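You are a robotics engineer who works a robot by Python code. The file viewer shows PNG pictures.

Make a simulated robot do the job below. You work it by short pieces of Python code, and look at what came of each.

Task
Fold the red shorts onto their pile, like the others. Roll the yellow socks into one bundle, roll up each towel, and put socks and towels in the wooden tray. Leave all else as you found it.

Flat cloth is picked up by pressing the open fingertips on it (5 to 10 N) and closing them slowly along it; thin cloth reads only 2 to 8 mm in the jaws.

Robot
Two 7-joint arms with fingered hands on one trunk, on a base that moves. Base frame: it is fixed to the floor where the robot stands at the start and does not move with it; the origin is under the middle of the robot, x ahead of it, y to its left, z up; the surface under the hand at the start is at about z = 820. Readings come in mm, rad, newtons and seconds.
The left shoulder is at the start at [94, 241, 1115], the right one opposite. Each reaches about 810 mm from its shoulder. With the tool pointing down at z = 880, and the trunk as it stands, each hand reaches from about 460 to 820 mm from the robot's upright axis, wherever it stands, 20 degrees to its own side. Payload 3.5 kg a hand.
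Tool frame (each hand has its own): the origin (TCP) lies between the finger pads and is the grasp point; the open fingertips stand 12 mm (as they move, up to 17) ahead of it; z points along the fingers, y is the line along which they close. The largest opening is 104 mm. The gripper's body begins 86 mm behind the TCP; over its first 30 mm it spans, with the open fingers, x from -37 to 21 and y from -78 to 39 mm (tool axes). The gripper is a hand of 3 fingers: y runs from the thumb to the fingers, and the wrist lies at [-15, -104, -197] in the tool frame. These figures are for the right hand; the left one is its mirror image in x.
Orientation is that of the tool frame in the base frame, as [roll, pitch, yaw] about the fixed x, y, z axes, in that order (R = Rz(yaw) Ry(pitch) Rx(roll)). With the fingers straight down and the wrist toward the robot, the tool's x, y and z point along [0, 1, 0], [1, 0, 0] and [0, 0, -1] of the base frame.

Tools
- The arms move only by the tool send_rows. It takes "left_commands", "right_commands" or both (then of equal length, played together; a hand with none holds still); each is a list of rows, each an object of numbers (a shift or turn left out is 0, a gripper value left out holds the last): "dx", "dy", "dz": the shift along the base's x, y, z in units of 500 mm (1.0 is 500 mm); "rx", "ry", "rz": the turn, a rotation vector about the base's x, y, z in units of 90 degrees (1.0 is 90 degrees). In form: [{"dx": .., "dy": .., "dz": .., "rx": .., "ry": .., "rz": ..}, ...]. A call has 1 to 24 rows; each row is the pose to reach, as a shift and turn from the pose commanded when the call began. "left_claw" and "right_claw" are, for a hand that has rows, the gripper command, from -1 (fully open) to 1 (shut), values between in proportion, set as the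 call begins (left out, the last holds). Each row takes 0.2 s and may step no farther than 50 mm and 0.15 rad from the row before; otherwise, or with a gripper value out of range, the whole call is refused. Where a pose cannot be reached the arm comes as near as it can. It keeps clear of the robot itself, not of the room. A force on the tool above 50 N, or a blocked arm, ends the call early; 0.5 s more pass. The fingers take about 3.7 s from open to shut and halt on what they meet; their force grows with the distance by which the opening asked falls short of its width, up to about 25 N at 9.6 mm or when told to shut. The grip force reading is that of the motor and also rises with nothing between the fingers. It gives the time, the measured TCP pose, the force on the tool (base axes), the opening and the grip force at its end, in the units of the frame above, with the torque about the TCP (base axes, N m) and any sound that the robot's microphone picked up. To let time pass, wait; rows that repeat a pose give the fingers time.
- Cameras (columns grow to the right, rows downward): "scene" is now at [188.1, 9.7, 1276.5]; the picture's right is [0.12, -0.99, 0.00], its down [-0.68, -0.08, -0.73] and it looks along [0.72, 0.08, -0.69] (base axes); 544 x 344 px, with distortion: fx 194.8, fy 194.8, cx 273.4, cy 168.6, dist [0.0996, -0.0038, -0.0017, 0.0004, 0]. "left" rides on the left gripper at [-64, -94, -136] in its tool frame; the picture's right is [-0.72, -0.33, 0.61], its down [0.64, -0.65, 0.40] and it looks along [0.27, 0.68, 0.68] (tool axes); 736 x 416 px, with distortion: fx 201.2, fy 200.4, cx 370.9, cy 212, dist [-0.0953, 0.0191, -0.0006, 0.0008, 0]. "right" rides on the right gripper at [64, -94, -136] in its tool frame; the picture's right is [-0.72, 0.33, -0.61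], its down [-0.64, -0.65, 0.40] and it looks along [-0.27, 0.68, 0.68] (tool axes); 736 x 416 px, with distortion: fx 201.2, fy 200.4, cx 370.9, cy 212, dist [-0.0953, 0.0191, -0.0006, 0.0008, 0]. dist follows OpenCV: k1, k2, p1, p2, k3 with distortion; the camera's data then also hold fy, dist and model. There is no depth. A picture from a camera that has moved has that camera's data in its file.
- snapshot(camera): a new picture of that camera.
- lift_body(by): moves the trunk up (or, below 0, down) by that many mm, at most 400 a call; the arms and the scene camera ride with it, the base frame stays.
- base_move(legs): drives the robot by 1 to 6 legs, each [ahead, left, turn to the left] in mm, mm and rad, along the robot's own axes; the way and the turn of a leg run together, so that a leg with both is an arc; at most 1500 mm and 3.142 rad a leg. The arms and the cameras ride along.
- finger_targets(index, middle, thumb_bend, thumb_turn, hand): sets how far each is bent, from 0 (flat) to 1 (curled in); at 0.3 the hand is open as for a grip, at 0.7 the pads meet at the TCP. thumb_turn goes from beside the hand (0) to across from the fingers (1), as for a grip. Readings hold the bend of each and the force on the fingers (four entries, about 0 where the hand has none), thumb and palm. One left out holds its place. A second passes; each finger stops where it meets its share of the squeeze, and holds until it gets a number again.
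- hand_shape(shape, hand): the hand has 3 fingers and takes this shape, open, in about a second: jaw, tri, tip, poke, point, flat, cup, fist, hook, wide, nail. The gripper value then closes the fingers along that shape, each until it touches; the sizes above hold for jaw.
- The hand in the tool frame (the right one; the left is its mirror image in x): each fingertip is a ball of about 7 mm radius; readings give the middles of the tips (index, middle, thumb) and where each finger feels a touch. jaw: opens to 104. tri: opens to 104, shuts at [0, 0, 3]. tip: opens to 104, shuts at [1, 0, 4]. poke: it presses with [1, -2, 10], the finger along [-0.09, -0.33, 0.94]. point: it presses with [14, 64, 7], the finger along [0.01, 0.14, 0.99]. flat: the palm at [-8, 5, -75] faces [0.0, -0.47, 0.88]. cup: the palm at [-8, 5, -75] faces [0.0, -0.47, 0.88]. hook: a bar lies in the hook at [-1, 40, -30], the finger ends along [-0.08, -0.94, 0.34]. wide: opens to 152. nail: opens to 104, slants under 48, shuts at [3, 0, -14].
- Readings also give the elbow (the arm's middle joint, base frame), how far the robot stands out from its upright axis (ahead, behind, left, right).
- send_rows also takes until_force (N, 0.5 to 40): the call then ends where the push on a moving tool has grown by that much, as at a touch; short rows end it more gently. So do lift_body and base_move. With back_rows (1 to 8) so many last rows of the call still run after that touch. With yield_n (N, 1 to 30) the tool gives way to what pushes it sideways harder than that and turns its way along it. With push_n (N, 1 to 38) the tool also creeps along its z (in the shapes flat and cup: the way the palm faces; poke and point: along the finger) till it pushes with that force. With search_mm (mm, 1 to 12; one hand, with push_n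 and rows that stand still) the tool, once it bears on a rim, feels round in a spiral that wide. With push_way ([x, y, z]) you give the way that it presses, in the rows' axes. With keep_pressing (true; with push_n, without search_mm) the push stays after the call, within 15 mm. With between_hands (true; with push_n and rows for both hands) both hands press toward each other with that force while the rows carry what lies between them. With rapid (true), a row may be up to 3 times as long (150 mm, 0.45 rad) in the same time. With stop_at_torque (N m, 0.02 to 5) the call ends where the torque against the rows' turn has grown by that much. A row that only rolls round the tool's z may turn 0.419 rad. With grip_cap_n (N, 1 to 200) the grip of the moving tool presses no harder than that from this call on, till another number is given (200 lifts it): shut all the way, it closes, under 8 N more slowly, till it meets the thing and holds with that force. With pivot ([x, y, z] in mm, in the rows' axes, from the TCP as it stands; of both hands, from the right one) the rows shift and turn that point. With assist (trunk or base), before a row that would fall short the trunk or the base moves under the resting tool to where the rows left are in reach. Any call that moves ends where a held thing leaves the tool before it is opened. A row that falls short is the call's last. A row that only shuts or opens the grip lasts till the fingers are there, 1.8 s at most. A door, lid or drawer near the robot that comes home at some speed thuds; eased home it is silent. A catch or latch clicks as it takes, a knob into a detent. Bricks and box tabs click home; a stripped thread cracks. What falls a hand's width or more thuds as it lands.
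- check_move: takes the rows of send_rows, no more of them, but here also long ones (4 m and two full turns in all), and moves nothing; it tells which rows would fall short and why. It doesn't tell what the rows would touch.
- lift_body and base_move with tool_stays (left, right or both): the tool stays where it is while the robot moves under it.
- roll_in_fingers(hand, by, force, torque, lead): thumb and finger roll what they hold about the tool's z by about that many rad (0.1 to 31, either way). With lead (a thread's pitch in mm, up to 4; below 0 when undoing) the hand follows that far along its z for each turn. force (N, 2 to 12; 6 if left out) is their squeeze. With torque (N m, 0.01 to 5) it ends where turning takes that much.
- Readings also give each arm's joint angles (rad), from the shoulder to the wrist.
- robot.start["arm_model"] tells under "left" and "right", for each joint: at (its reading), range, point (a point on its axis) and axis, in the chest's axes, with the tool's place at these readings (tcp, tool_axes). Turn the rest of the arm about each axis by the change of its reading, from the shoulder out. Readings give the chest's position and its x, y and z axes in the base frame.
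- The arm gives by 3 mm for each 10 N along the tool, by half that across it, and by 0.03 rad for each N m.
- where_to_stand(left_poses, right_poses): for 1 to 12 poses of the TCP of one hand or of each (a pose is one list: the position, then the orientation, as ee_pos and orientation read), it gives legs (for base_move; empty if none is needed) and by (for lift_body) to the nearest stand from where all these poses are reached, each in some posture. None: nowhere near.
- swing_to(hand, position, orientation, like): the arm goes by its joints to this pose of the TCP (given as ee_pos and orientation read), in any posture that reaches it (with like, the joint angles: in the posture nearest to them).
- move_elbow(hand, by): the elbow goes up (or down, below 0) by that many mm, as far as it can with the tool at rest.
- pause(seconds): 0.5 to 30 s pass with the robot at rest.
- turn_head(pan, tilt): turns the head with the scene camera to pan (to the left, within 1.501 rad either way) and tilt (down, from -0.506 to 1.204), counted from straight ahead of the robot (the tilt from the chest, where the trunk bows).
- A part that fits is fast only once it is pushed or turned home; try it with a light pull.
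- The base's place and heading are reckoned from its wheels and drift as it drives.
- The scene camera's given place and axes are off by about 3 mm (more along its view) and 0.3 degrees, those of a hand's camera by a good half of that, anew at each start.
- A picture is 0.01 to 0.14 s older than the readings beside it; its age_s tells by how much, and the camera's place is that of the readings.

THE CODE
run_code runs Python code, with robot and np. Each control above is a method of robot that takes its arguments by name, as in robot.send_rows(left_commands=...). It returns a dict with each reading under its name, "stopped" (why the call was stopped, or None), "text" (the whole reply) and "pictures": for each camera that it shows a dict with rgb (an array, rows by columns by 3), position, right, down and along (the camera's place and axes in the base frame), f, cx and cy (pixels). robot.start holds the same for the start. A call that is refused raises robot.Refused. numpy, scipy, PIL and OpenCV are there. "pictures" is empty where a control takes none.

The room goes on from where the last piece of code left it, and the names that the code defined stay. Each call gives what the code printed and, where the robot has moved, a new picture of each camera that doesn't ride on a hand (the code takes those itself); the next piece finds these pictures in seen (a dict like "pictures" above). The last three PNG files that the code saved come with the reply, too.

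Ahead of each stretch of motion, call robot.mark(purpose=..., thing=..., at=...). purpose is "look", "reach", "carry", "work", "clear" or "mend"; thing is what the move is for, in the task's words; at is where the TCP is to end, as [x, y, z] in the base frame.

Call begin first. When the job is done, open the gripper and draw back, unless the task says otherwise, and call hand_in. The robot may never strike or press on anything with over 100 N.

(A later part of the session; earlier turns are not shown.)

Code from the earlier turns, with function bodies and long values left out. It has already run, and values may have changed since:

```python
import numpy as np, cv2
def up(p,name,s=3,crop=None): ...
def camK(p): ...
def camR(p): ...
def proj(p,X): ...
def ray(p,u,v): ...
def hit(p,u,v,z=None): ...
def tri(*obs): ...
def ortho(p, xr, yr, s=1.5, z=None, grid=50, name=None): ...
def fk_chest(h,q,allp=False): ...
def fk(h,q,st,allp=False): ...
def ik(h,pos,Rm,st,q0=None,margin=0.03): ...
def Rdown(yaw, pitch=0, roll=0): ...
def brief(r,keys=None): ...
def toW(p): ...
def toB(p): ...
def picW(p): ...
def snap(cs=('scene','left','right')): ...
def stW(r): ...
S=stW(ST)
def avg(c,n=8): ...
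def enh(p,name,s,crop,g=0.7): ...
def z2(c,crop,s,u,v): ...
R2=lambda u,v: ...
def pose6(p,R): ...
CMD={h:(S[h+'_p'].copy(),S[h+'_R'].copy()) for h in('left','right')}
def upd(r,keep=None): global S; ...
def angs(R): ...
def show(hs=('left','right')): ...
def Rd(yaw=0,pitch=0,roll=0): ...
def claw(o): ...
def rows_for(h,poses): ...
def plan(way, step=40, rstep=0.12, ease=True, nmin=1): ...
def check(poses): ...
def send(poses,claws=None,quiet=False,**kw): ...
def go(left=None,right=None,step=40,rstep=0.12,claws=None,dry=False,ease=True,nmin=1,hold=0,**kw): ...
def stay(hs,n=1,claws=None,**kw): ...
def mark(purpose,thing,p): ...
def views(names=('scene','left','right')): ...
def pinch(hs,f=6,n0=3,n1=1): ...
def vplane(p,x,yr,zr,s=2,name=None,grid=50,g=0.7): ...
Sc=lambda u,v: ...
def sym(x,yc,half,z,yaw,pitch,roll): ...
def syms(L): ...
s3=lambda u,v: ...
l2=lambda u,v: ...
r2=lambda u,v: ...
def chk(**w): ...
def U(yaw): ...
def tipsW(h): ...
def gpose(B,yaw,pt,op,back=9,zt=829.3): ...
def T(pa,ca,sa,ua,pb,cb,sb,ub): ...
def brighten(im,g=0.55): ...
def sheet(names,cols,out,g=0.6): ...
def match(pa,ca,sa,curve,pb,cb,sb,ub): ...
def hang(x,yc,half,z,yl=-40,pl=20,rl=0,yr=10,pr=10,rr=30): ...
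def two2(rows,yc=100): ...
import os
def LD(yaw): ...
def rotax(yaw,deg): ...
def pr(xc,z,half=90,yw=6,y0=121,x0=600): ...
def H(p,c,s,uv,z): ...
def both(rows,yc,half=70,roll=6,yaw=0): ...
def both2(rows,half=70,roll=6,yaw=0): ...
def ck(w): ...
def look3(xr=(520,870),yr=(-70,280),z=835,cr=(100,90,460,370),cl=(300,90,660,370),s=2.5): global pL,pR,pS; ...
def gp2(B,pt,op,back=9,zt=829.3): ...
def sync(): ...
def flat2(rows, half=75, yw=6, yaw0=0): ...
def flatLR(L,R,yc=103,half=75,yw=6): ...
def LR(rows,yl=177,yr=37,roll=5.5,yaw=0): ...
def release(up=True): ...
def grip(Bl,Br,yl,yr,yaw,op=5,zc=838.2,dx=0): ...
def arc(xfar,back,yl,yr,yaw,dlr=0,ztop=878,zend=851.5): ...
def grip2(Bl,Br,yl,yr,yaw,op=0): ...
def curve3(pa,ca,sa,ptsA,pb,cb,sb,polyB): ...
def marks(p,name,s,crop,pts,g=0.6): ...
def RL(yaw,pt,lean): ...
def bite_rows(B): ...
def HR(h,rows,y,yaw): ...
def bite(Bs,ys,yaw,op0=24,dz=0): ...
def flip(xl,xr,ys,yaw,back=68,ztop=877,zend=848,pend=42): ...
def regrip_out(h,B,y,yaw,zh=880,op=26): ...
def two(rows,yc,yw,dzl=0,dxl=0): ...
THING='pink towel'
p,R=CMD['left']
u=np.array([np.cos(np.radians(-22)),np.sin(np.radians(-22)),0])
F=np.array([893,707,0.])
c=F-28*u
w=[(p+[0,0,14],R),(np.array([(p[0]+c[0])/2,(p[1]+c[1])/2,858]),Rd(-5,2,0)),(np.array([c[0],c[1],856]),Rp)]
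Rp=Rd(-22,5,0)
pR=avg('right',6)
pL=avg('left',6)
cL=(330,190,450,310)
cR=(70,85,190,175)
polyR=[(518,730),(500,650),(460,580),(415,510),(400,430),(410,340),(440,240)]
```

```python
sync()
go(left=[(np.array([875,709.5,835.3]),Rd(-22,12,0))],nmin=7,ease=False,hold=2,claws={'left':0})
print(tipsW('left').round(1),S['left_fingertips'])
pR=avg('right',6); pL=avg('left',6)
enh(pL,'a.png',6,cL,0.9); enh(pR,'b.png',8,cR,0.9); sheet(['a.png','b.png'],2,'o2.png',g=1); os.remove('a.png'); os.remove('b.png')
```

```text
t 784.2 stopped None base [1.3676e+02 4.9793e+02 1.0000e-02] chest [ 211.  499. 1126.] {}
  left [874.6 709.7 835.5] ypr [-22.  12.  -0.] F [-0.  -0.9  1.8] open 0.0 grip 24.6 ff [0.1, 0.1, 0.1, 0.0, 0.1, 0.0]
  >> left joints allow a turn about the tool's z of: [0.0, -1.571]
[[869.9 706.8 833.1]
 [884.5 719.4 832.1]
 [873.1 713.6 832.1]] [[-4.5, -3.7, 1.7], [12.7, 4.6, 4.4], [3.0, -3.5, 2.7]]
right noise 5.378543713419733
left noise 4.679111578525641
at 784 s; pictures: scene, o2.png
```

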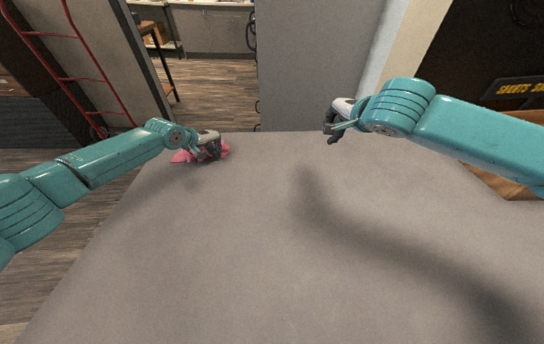

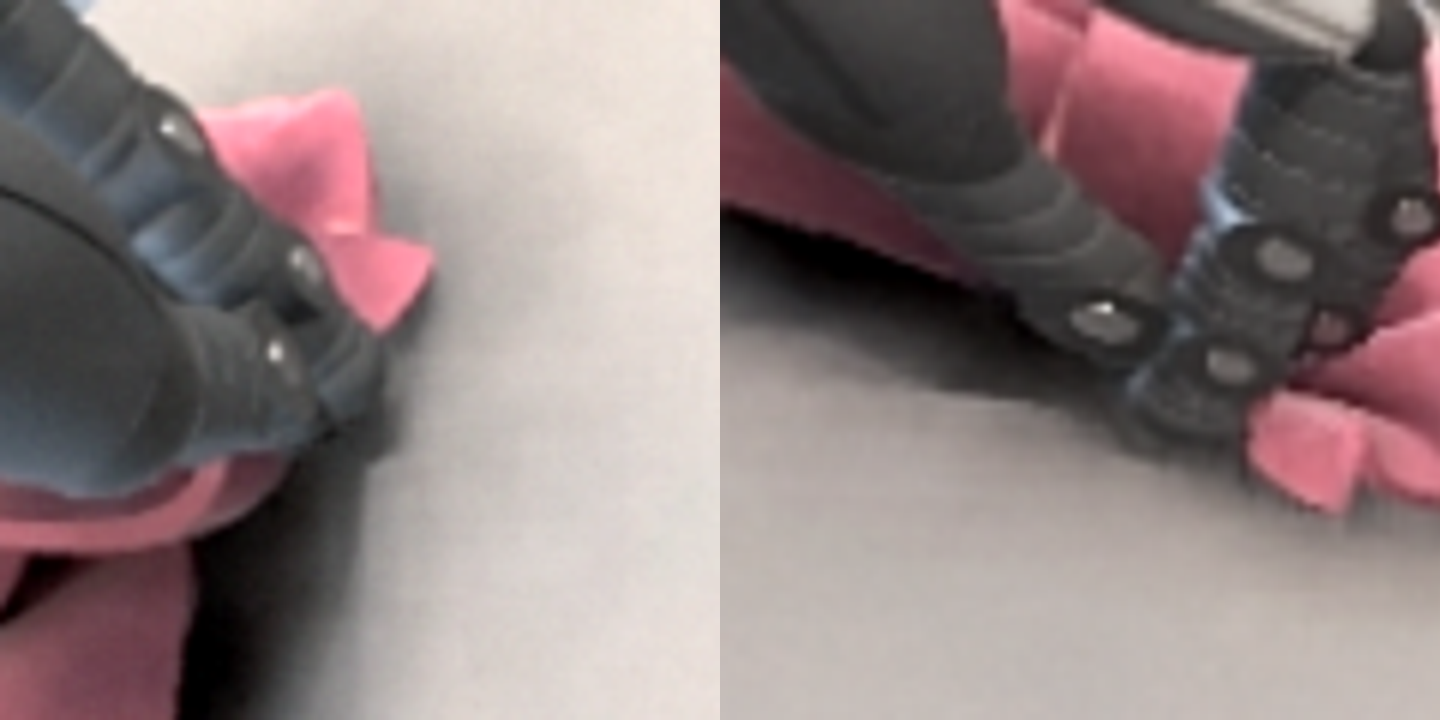

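```python
sync()
p,R=CMD['left']
go(left=[(p+[-4,0,18],R),(p+[-14,2,42],Rd(-15,10,0))],step=14)
print(S['left_fingertips'])
look3(xr=(780,1000),yr=(600,820),z=828,cl=(290,120,500,330),cr=(40,40,250,250),s=4)
```

```text
t 785.8 stopped None base [1.3676e+02 4.9793e+02 1.0000e-02] chest [ 211.  499. 1126.] {}
  left [861.6 712.1 876.9] ypr [-15.  10.  -0.] F [-0.2 -0.6 -1.2] open 0.0 grip 25.3 ff [0.0, 0.0, 0.1, 0.1, 0.0, 0.0]
  >> left joints allow a turn about the tool's z of: [0.873, -1.571]
[[-4.5, -3.7, 1.7], [13.6, 5.2, 3.9], [3.8, -1.1, 2.4]]
right noise 5.455685618729097
left noise 1.87281715962932
scene noise 2.4399100119699044
at 786 s; pictures: scene, o1.png, o2.png
```

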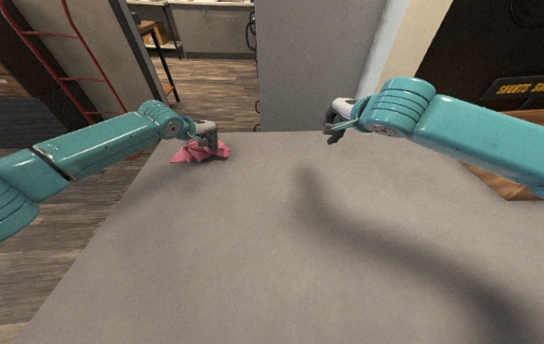

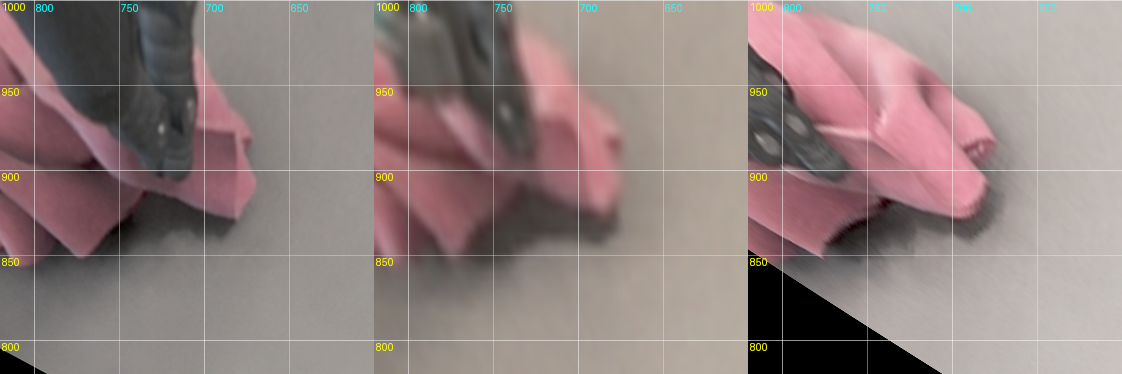

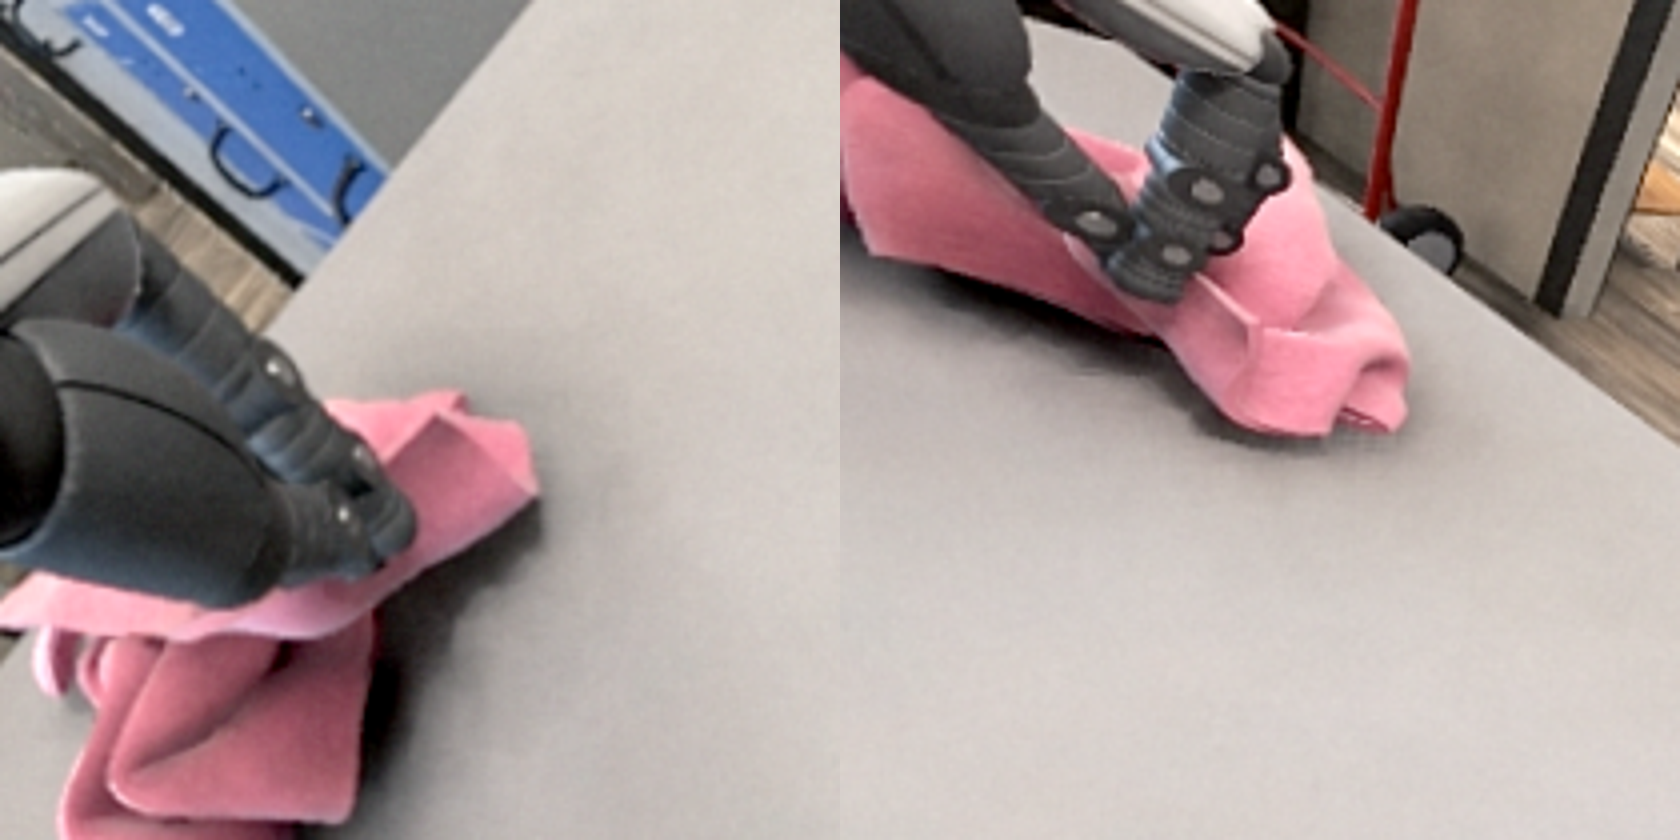

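```python
sync()
bx,by,bh=S['base']
wl=[(np.array([835,715,980.]),Rd(-18,16,0)),(np.array([760,690,1140.]),Rd(-27,32,0)),(np.array([bx+510,by+130,1285.]),Rd(-35,45,0))]
pr,Rr=CMD['right']
wr=[(pr+[-25,0,20],Rd(6,22,9)),(pr+[-80,0,65],Rd(18,28,16)),(np.array([bx+478,by-140,1120.]),Rd(35,35,25))]
print(ck(dict(left=wl,right=wr)))
mark('work',THING,wl[-1][0])
go(left=wl,right=wr,step=30,claws={'right':40})
print(S['left_fingertips'])
import time
time.sleep(2.0)
pR=avg('right',3); pL=avg('left',3); pS=avg('scene',4)
enh(pS,'a.png',3.5,(120,0,380,280),0.7); enh(pR,'b.png',2.4,(0,0,736,416),0.7); enh(pL,'c.png',2.4,(0,0,736,416),0.7)
```

```text
every row is in reach
t 789.9 stopped None base [1.3676e+02 4.9793e+02 1.0000e-02] chest [ 211.  499. 1127.] {}
  left [ 646.2  627.  1284.6] ypr [-35.  45.   0.] F [ 0.1 -1.3 -3.1] open 0.0 grip 25.2 ff [0.1, 0.1, 0.0, 0.0, 0.0, 0.0]
  right [ 614.5  357.7 1120.1] ypr [35. 35. 25.] F [ 1.6 -0.9  0.2] open 40.3 grip 0.1 ff [0.0, 0.0, 0.1, 0.0, 0.0, 0.0]
  >> left joints allow a turn about the tool's z of: [3.316, -2.443]
  >> right joints allow a turn about the tool's z of: [3.316, -3.316]
[[-4.5, -3.7, 1.7], [13.7, 4.6, 5.7], [3.8, -1.1, 2.4]]
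right noise 13.34455345944816
left noise 8.774795106953734
scene noise 3.1619018610351115
at 793 s; pictures: scene, a.png, b.png, c.png
```

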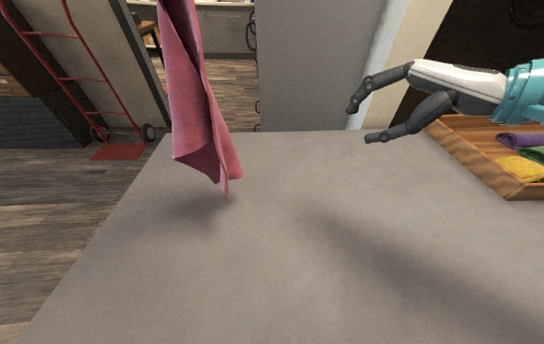

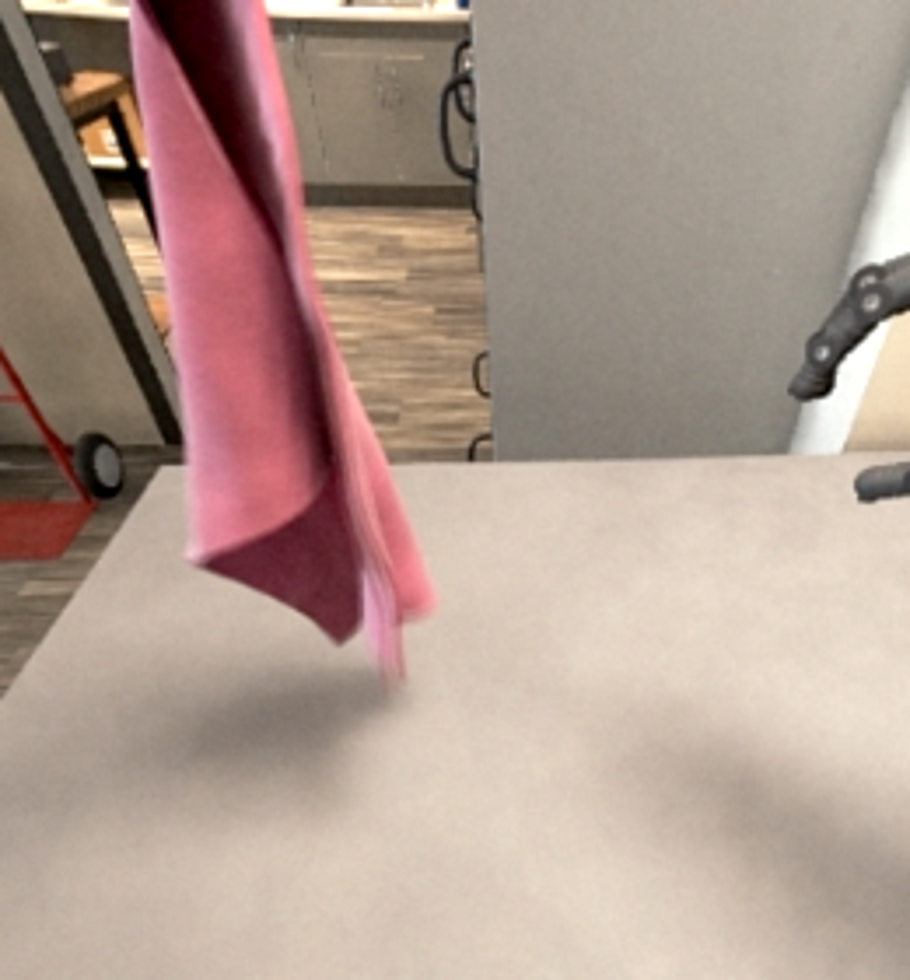

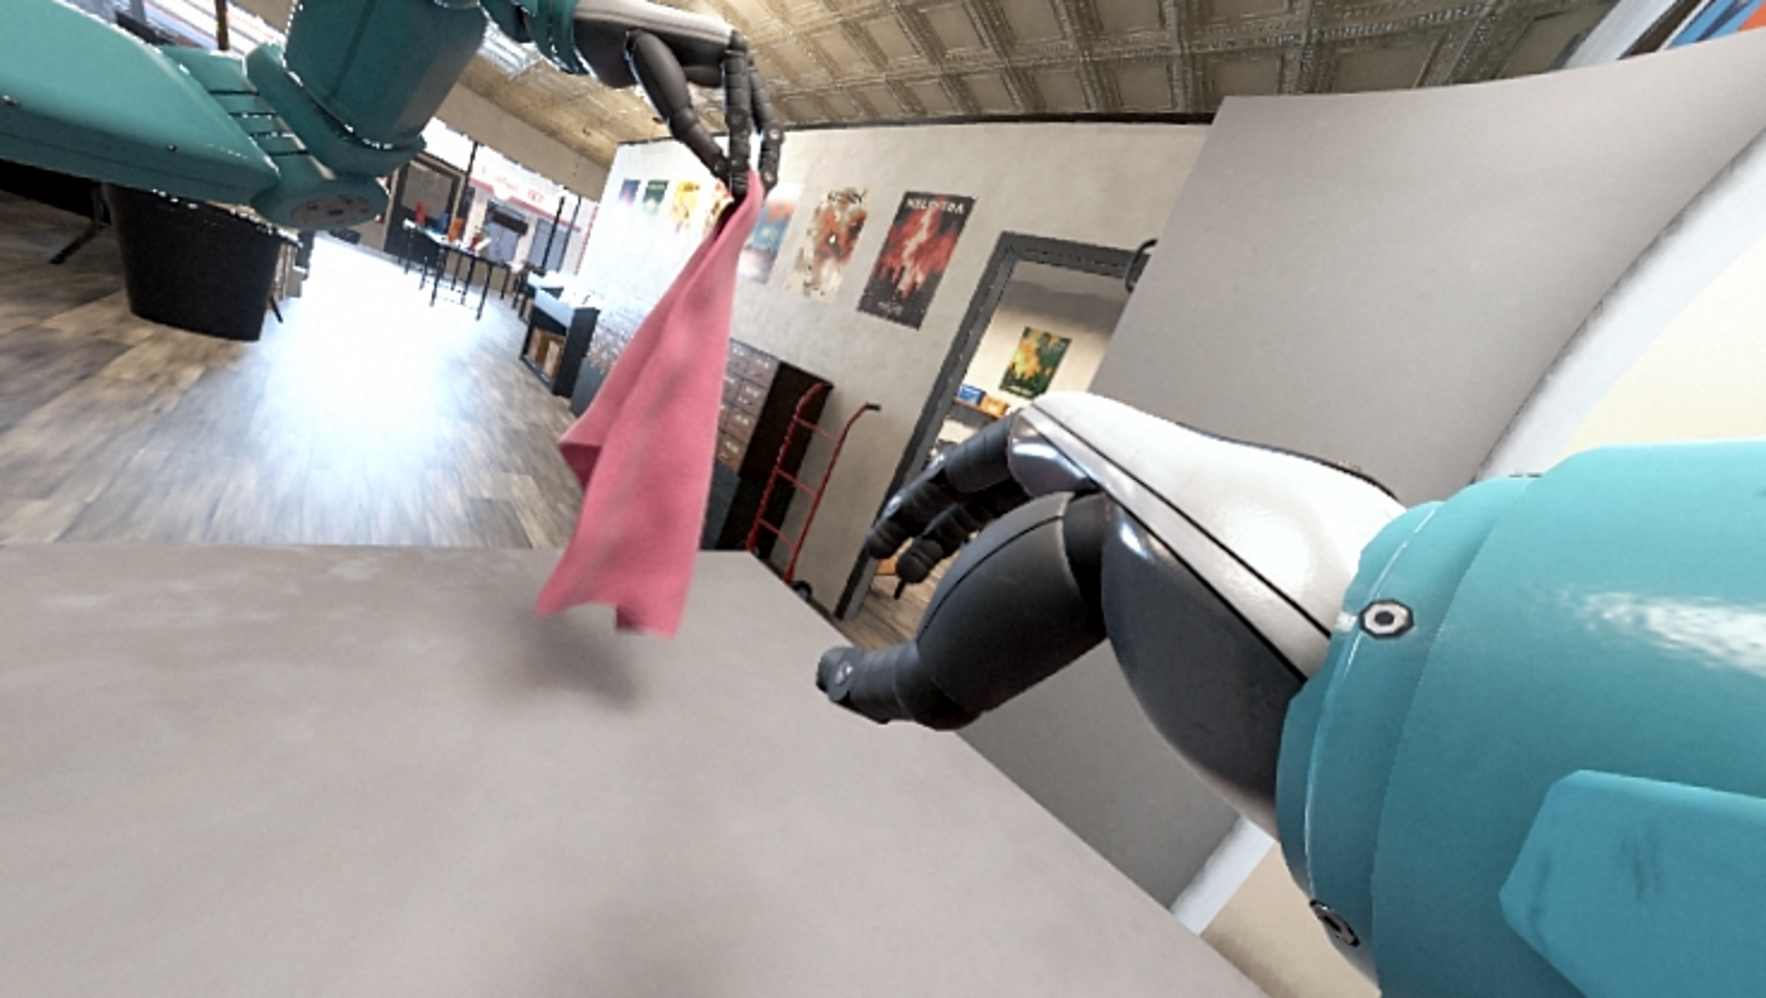

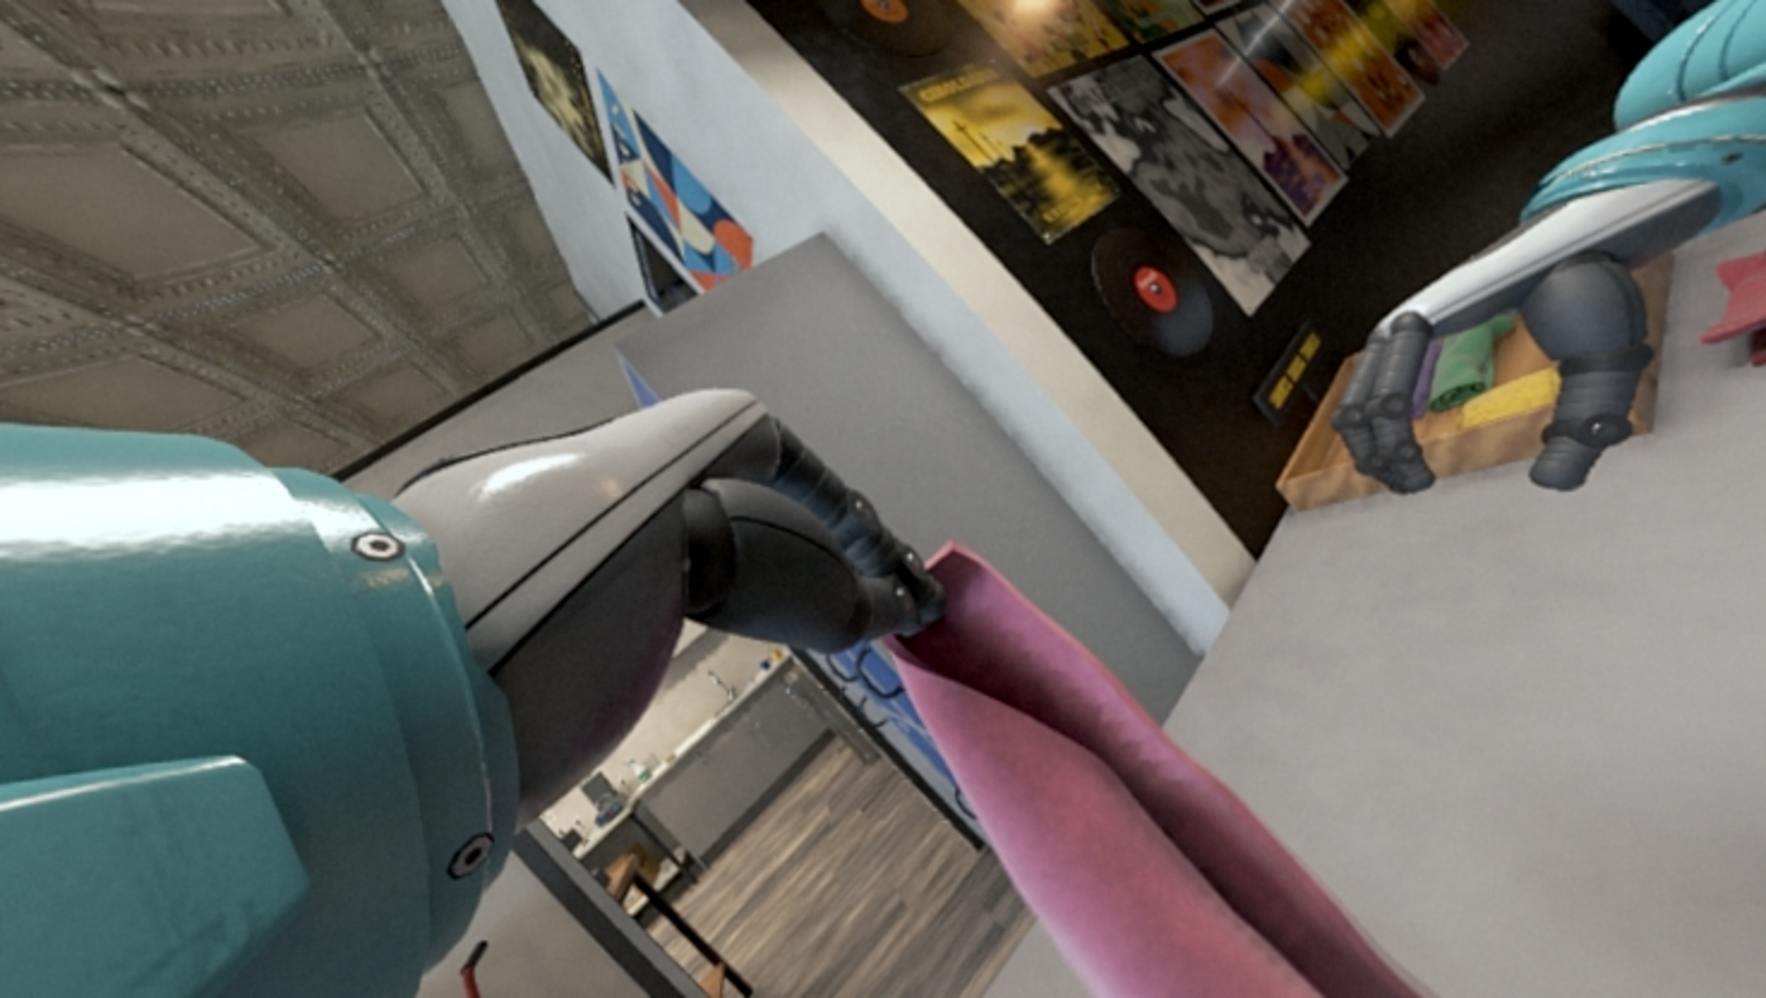

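```python
r=robot.pause(seconds=2.0)
pR=avg('right',4); pL=avg('left',3); pS=avg('scene',6)
cS=(145,0,255,210); cR=(205,60,335,280); cL=(340,200,620,416)
enh(pS,'a.png',5,cS,0.6); enh(pR,'b.png',5,cR,0.6); enh(pL,'c.png',4,cL,0.6)
print(pS['position'],pR['position'],pL['position'])
```

```text
right noise 16.458240793966
left noise 2.135563640955964
scene noise 2.4450542208162336
[ 324.61250204  500.84785466 1284.8       ] [ 480.133385    265.31336681 1187.7       ] [ 476.07757666  667.07872174 1315.        ]
at 799 s; pictures: scene, a.png, b.png, c.png
```

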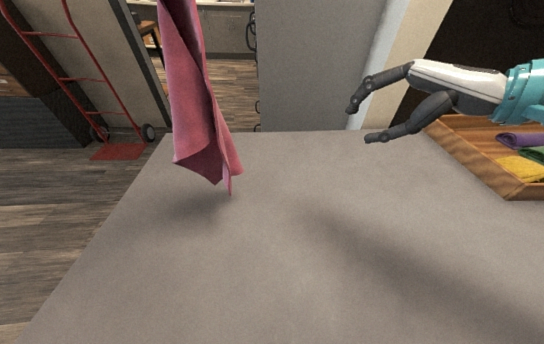

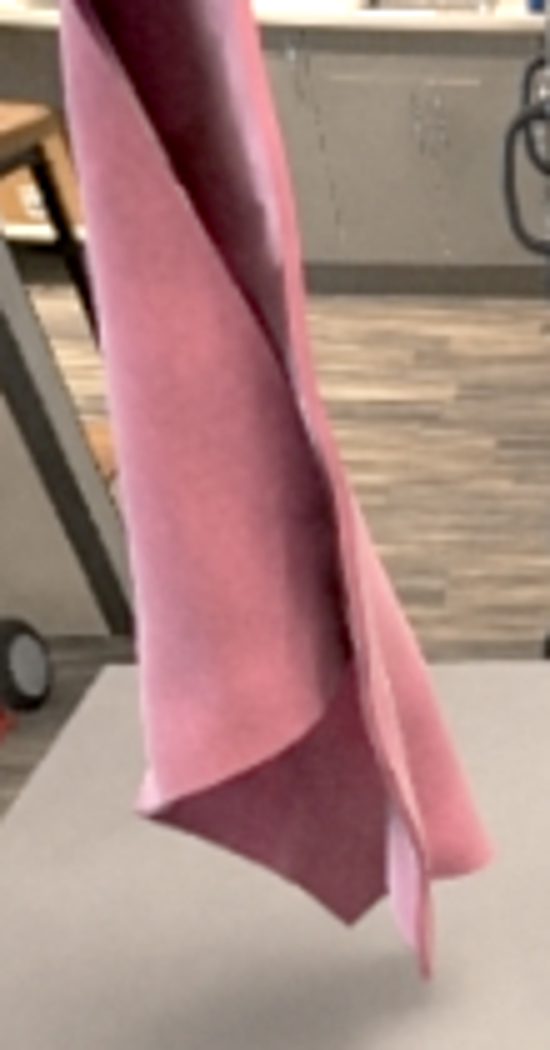

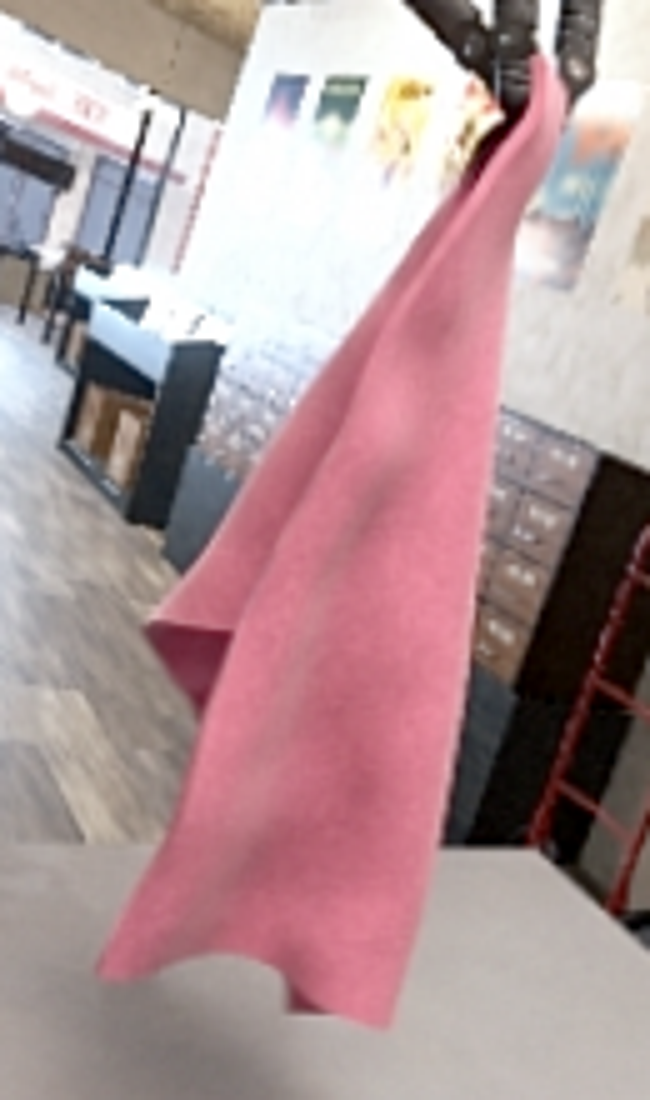

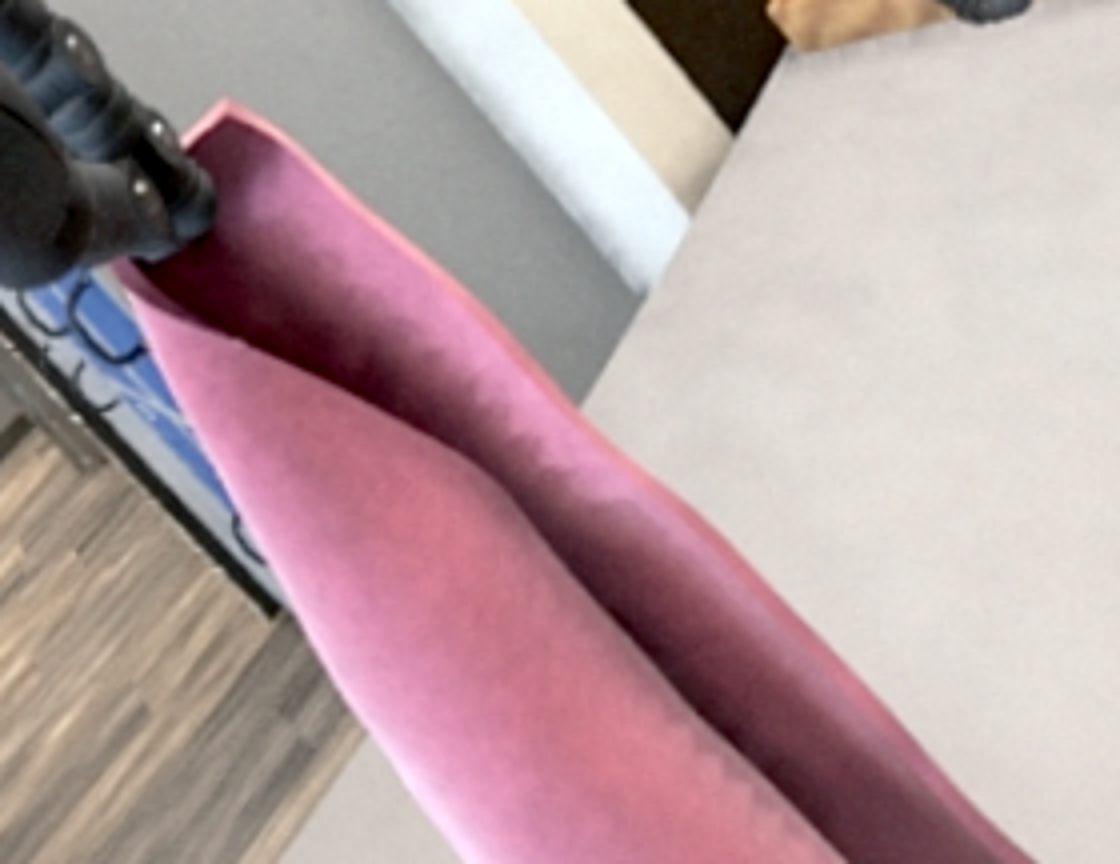

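```python
print('leftfold',T(pS,cS,5,(140,808),pR,cR,5,(147,625)))
print('E',T(pS,cS,5,(425,980),pR,cR,5,(98,972)))
print('rightfold',T(pS,cS,5,(492,860),pR,cR,5,(388,1025)))
print('inner',T(pS,cS,5,(348,925),pR,cR,5,(288,1010)))
print('A',T(pL,cL,4,(226,100),pR,cR,5,(538,55)))
print('hem1'); curve3(pS,cS,5,[(235,10),(270,150),(292,300),(310,420),(345,520),(365,660),(400,790),(425,880)],pR,cR,5,[(538,55),(520,120),(470,190),(400,300),(340,430),(280,540),(235,630),(200,720),(165,850),(98,972)])
print('lower edge'); curve3(pR,cR,5,[(160,622),(200,626),(232,630)],pS,cS,5,[(140,808),(160,805),(230,775),(300,735),(330,700),(350,660)])
print('hem2'); curve3(pS,cS,5,[(80,5),(120,70),(160,150),(200,220),(250,300)],pL,cL,4,[(120,270),(160,308),(240,340),(340,390),(450,448),(500,485),(570,570),(680,695),(840,855)])
```

```text
leftfold (array([ 595.5,  685.6, 1054.3]), [4.4, 4.4])
E (array([585.3, 596.5, 961.4]), [1.6, 1.6])
rightfold (array([692.6, 585.8, 933.7]), [2.1, 2.1])
inner (array([693.4, 671.2, 881.2]), [1.8, 1.8])
A (array([ 633.4,  603.7, 1292.4]), [0.3, 0.3])
hem1
(235, 10) [501. 147.] (array([ 630.7,  599.6, 1260.7]), [0.1, 0.1])
(270, 150) [458. 208.] (array([ 623.6,  596.8, 1237.2]), [0.1, 0.1])
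(292, 300) [406. 291.] (array([ 617.3,  598.2, 1207.5]), [0.2, 0.2])
(310, 420) [365. 376.] (array([ 614.7,  600.4, 1178.6]), [0.3, 0.3])
(345, 520) [329. 450.] (array([ 609.1,  595.1, 1152.7]), [0.1, 0.1])
(365, 660) [263. 575.] (array([ 601.7,  596.6, 1108.7]), [0.1, 0.1])
(400, 790) [202. 716.] (array([ 594.2,  592.3, 1059.9]), [0.0, 0.0])
(425, 880) [167. 843.] (array([ 593.5,  590.2, 1014.6]), [0.2, 0.2])
lower edge
(160, 622) [246. 766.] (array([ 589.5,  641.3, 1073.4]), [0.0, 0.0])
(200, 626) [293. 739.] (array([ 597.6,  626.4, 1079.1]), [0.0, 0.0])
(232, 630) [313. 719.] (array([ 606.1,  620.9, 1081.5]), [0.0, 0.0])
hem2
(80, 5) [215. 330.] (array([ 638. ,  637.4, 1259.5]), [0.1, 0.1])
(120, 70) [265. 352.] (array([ 637.7,  632.9, 1248.6]), [0.0, 0.0])
(160, 150) [329. 384.] (array([ 635.2,  628.1, 1234.5]), [0.1, 0.1])
(200, 220) [387. 415.] (array([ 635.2,  623.2, 1220.3]), [0.0, 0.0])
(250, 300) [451. 448.] (array([ 638.1,  616.8, 1201.8]), [0.0, 0.0])
at 799 s; pictures: none, as the robot has not moved
```

```python
sync()
curve3(pR,cR,5,[(130,975),(160,968),(190,958),(220,952),(260,958)],pS,cS,5,[(425,980),(405,955),(390,930),(387,890),(390,810)])
bx,by,bh=S['base']
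for yw_,pt_,z_ in [(25,45,1340),(25,35,1340),(15,45,1340),(35,45,1320),(45,45,1300),(25,45,1300)]:
    print(yw_,pt_,z_,ck(dict(left=[(np.array([bx+560,by+130,z_]),Rd(yw_,pt_,0))]))[:110])
for yw_,rl in [(-20,110),(-20,120),(-30,115),(-10,120),(-20,135)]:
    R_=Rd(yw_,0,rl); print(yw_,rl,R_[:,2].round(2),R_[:,1].round(2),ck(dict(right=[(np.array([bx+550,by+60,1020]),R_)]))[:110])
```

```text
(130, 975) [420. 973.] (array([596.6, 602.2, 954.5]), [0.0, 0.0])
(160, 968) [406. 956.] (array([609.3, 611.1, 950.9]), [0.0, 0.0])
(190, 958) [394. 937.] (array([622.3, 619.4, 949.4]), [0.0, 0.0])
(220, 952) [389. 917.] (array([635. , 624.4, 948.4]), [0.1, 0.1])
(260, 958) [388. 899.] (array([654.3, 630.4, 940.9]), [0.1, 0.1])
25 45 1340 every row is in reach
25 35 1340 every row is in reach
15 45 1340 every row is in reach
35 45 1320 every row is in reach
45 45 1300 every row is in reach
25 45 1300 every row is in reach
-20 110 [0.32 0.88 0.34] [ 0.94 -0.34  0.  ] every row is in reach
-20 120 [0.3  0.81 0.5 ] [ 0.94 -0.34  0.  ] every row is in reach
-30 115 [0.45 0.78 0.42] [ 0.87 -0.5   0.  ] right hand would fall short: row 9 (row 9: the arm would meet the robot's body; short by 11.0 mm and 0.07 rad;
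-10 120 [0.15 0.85 0.5 ] [ 0.98 -0.17  0.  ] every row is in reach
-20 135 [0.24 0.66 0.71] [ 0.94 -0.34  0.  ] every row is in reach
at 799 s; pictures: scene
```

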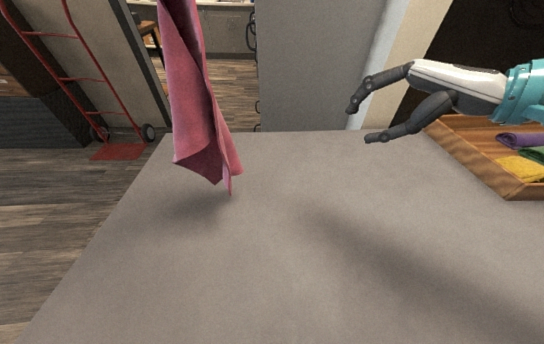

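```python
Rg=Rd(-12,0,115)
pr=np.array([bx+528,by-45,975.])
wl=[(np.array([bx+570,by+120,1340.]),Rd(8,45,0))]
wr=[(pr,Rg)]
print(ck(dict(left=wl,right=wr)))
mark('reach',THING,[bx+547,by+70,1025])
go(left=wl,right=wr,step=25,rstep=0.11,claws={'right':40})
r=robot.pause(seconds=3.0)
pR=avg('right',3); pS=avg('scene',4)
cS=(170,0,330,210); cR=(150,40,450,340)
enh(pS,'a.png',5,cS,0.6); enh(pR,'b.png',3.5,cR,0.6)
```

```text
every row is in reach
t 803.1 stopped stopped in row 15 (right hand): the arm was blocked (forearm on something outside); the commanded pose is now the measured one base [1.3674e+02 4.9803e+02 1.0000e-02] chest [ 211.  499. 1127.] {}
  left [ 698.5  619.4 1333.6] ypr [ 2. 45. -0.] F [-0.5 -1.3 -3.2] open 0.0 grip 24.8 ff [0.0, 0.0, 0.0, 0.0, 0.0, 0.0]
  right [ 658.8  436.6 1009.6] ypr [-10.   9. 105.] F [ 6.  -4.2  1.2] open 40.5 grip 0.1 ff [0.0, 0.1, 0.0, 0.0, 0.0, 0.0]
  >> left joints allow a turn about the tool's z of: [2.443, -2.094]
  >> right joints allow a turn about the tool's z of: [3.316, -3.142]
  >> the right forearm leant on something, up to 40 N
  >> hardest press of base, trunk or arm so far: 40 N
  >> stops so far: 1
  >> stopped in row 15 (right hand): the arm was blocked (forearm on something outside); the commanded pose is now the measured one
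right noise 18.615644814311594
scene noise 2.7243680175558596
at 807 s; hardest press of base, trunk or arm so far: 40 N; pictures: scene, a.png, b.png
```

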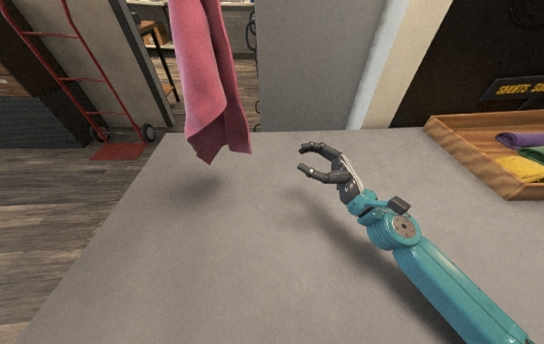

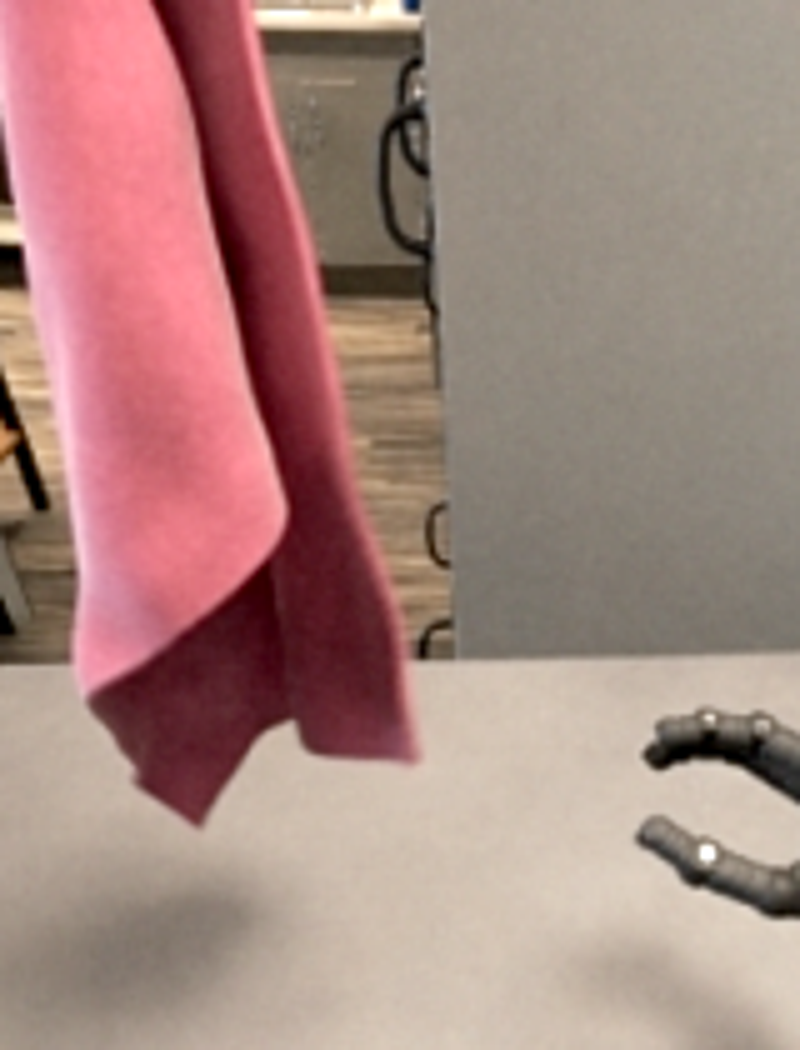

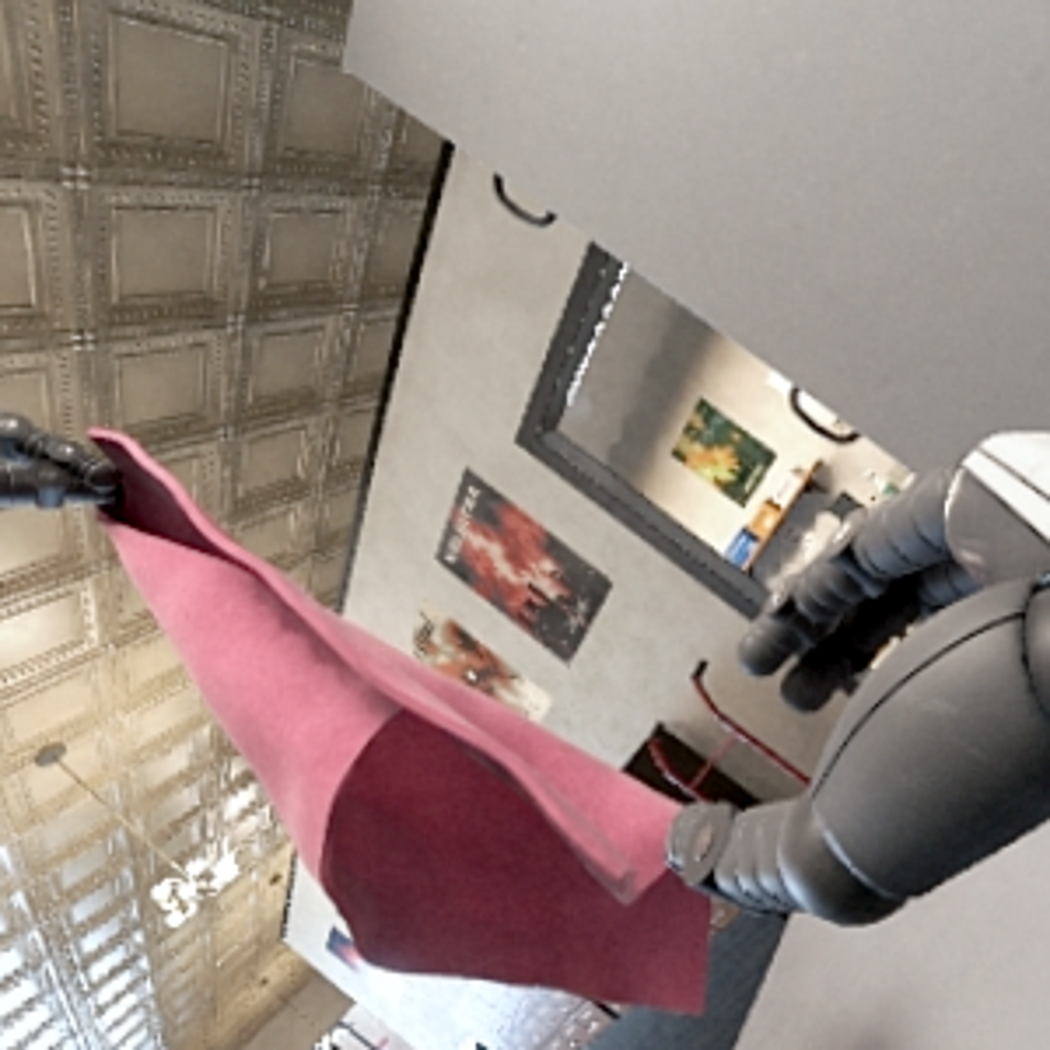

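```python
upd(r); sync(); show()
print(S['text'])
print(S.get('right_elbow'), [k for k in S.keys()])
```

```text
t 806.3 stopped None base [1.3676e+02 4.9793e+02 1.0000e-02] chest [ 211.  499. 1127.] {}
  left [ 698.7  619.5 1333.3] ypr [ 2. 45. -0.] F [-0.8 -1.4 -3.2] open 0.0 grip 25.4 ff [0.0, 0.1, 0.0, 0.0, 0.1, 0.0]
  right [ 658.6  436.7 1009.7] ypr [-10.   9. 105.] F [ 6.  -3.7  1.1] open 40.5 grip 0.2 ff [0.0, 0.1, 0.0, 0.0, 0.1, 0.0]
  >> hardest press of base, trunk or arm so far: 40 N
  >> stops so far: 1
t: 806.3
left_ee_pos: [703.9, -81.8, 1333.3]
left_orientation: [2.353, 0.001, 3.015]
left_wrist_force: [1.2, -1.0, -3.2]
left_mean force: [1.08, -0.86, -3.01]
left_ft_torque: [0.39, -0.04, 0.26]
left_opening: 0.0
left_grip_force: 25.4
left_shape: jaw
left_bend: [0.72, 0.7, 0.7, 1.0]
left_finger forces: [0.0, 0.1, 0.0, 0.0, 0.1, 0.0]
left_fingertips: [[-4.5, -3.7, 1.7], [14.0, 5.0, 4.1], [3.9, 0.9, 2.3]]
left_joint angles: [2.274, 0.522, -1.171, 1.857, 0.773, -1.66, 1.143]
left_elbow: [416.0, -275.0, 1265.0]
right_ee_pos: [877.4, -151.8, 1009.7]
right_orientation: [0.518, -1.264, -0.845]
right_wrist_force: [4.6, 5.3, 1.1]
right_mean force: [4.78, 5.44, 1.04]
right_ft_torque: [0.21, -0.45, 0.9]
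right_opening: 40.5
right_grip_force: 0.2
right_shape: jaw
right_bend: [0.55, 0.55, 0.54, 1.0]
right_finger forces: [0.0, 0.1, 0.0, 0.0, 0.1, 0.0]
right_fingertips: [[5.3, 26.9, 3.9], [-10.9, 26.8, 3.8], [0.5, -26.8, 2.7]]
right_joint angles: [0.374, 0.532, -0.459, 2.019, 2.084, -0.106, 0.145]
right_elbow: [1133.0, -551.0, 865.0]
trunk travel left (down, up): [-221.0, 533.0]
robot x, y, heading: [729.9, -656.1, 1.417]
stands out: [580.0, 240.0, 440.0, 460.0]
chest position: [741.1, -582.8, 1126.8]
chest axes: [[0.1496, 0.9684, -0.1996], [-0.9883, 0.1527, 0.0], [0.0305, 0.1973, 0.9799]]
head pan, tilt: [0.0, 0.749]
hardest press of base, trunk or arm so far: 40 N
stops so far: 1
[1133.0, -551.0, 865.0] ['stopped', 'text', 't', 'left_ee_pos', 'left_orientation', 'left_wrist_force', 'left_mean force', 'left_ft_torque', 'left_opening', 'left_grip_force', 'left_shape', 'left_bend', 'left_finger forces', 'left_fingertips', 'left_joint angles', 'left_elbow', 'right_ee_pos', 'right_orientation', 'right_wrist_force', 'right_mean force', 'right_ft_torque', 'right_opening', 'right_grip_force', 'right_shape', 'right_bend', 'right_finger forces', 'right_fingertips', 'right_joint angles', 'right_elbow', 'trunk travel left (down, up)', 'robot x, y, heading', 'stands out', 'chest position', 'chest axes', 'head pan, tilt', 'hardest press of base, trunk or arm so far', 'stops so far', 'pictures', 'left_p', 'left_R', 'left_F', 'right_p', 'right_R', 'right_F', 'base']
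at 807 s; hardest press of base, trunk or arm so far: 40 N; pictures: none, as the robot has not moved
```

```python
mark('mend',THING,S['right_p'])
r=robot.move_elbow(hand='right',by=130); upd(r); sync(); show()
print(S['right_elbow'],S['right_joint angles'])
print(chk(right=[(S['right_p']+[10,30,40],Rd(-10,5,92))]))
```

```text
t 808.0 stopped None base [1.3676e+02 4.9793e+02 1.0000e-02] chest [ 211.  499. 1127.] {}
  left [ 698.7  619.6 1333. ] ypr [ 2. 45. -0.] F [-0.8 -1.3 -2.7] open 0.0 grip 24.7 ff [0.0, 0.0, 0.1, 0.1, 0.0, 0.0]
  right [ 658.6  436.7 1009.3] ypr [-10.   8. 105.] F [ 5.9 -4.1  1. ] open 40.5 grip 0.0 ff [0.1, 0.0, 0.0, 0.1, 0.0, 0.0]
  >> right hand out of reach, approached as far as the arm can: row 1
  >> hardest press of base, trunk or arm so far: 40 N
  >> stops so far: 1
[1141.0, -549.0, 870.0] [0.393, 0.562, -0.492, 2.021, 2.334, -0.075, -0.086]
every row is in reach
right fingertips at the last pose, as now bent (base frame): [[855.0, -111.0, 1058.0], [855.0, -109.0, 1041.0], [838.0, -161.0, 1047.0]]
at 808 s; hardest press of base, trunk or arm so far: 40 N; pictures: scene
```

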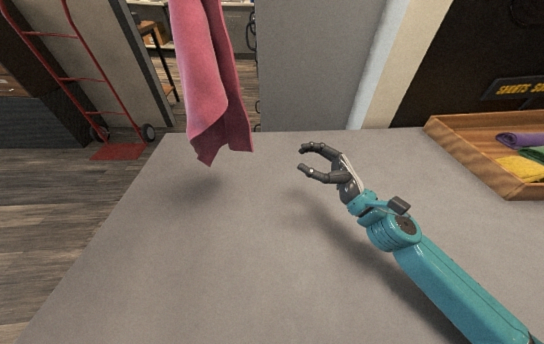

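```python
AM=robot.start['arm_model']
import json
print(json.dumps(AM['right'])[:2000])
```

```text
{"at": [1.69768, 0.73548, -1.11474, 2.00643, 1.06797, -1.71391, 1.10881], "range": [[-1.15192, 2.96706], [-0.40143, 2.56563], [-2.56563, 2.56563], [0.03491, 2.51327], [-2.86234, 2.86234], [-2.00713, 2.00713], [-3.00197, 3.00197]], "point": [[20.0, -173.5, 0.0], [20.0, -240.5, 0.0], [86.5, -301.2, 8.5], [257.4, -423.8, 43.0], [299.2, -354.2, 89.6], [333.5, -186.3, 170.2], [374.9, -186.3, 134.0]], "axis": [[0.0, -1.0, 0.0], [0.1266, 0.0, -0.992], [0.7355, -0.671, 0.0938], [-0.4067, -0.3265, 0.8532], [0.1808, 0.8867, 0.4255], [0.5886, -0.4442, 0.6754], [0.754, 0.0005, -0.6568]], "slides": [false, false, false, false, false, false, false], "tcp": [476.4, -171.2, -1.2], "tool_axes": [[-0.0015, 1.0, -0.0009], [0.9784, 0.0016, 0.2069], [0.2069, -0.0006, -0.9784]]}
at 808 s; hardest press of base, trunk or arm so far: 40 N; pictures: none, as the robot has not moved
```

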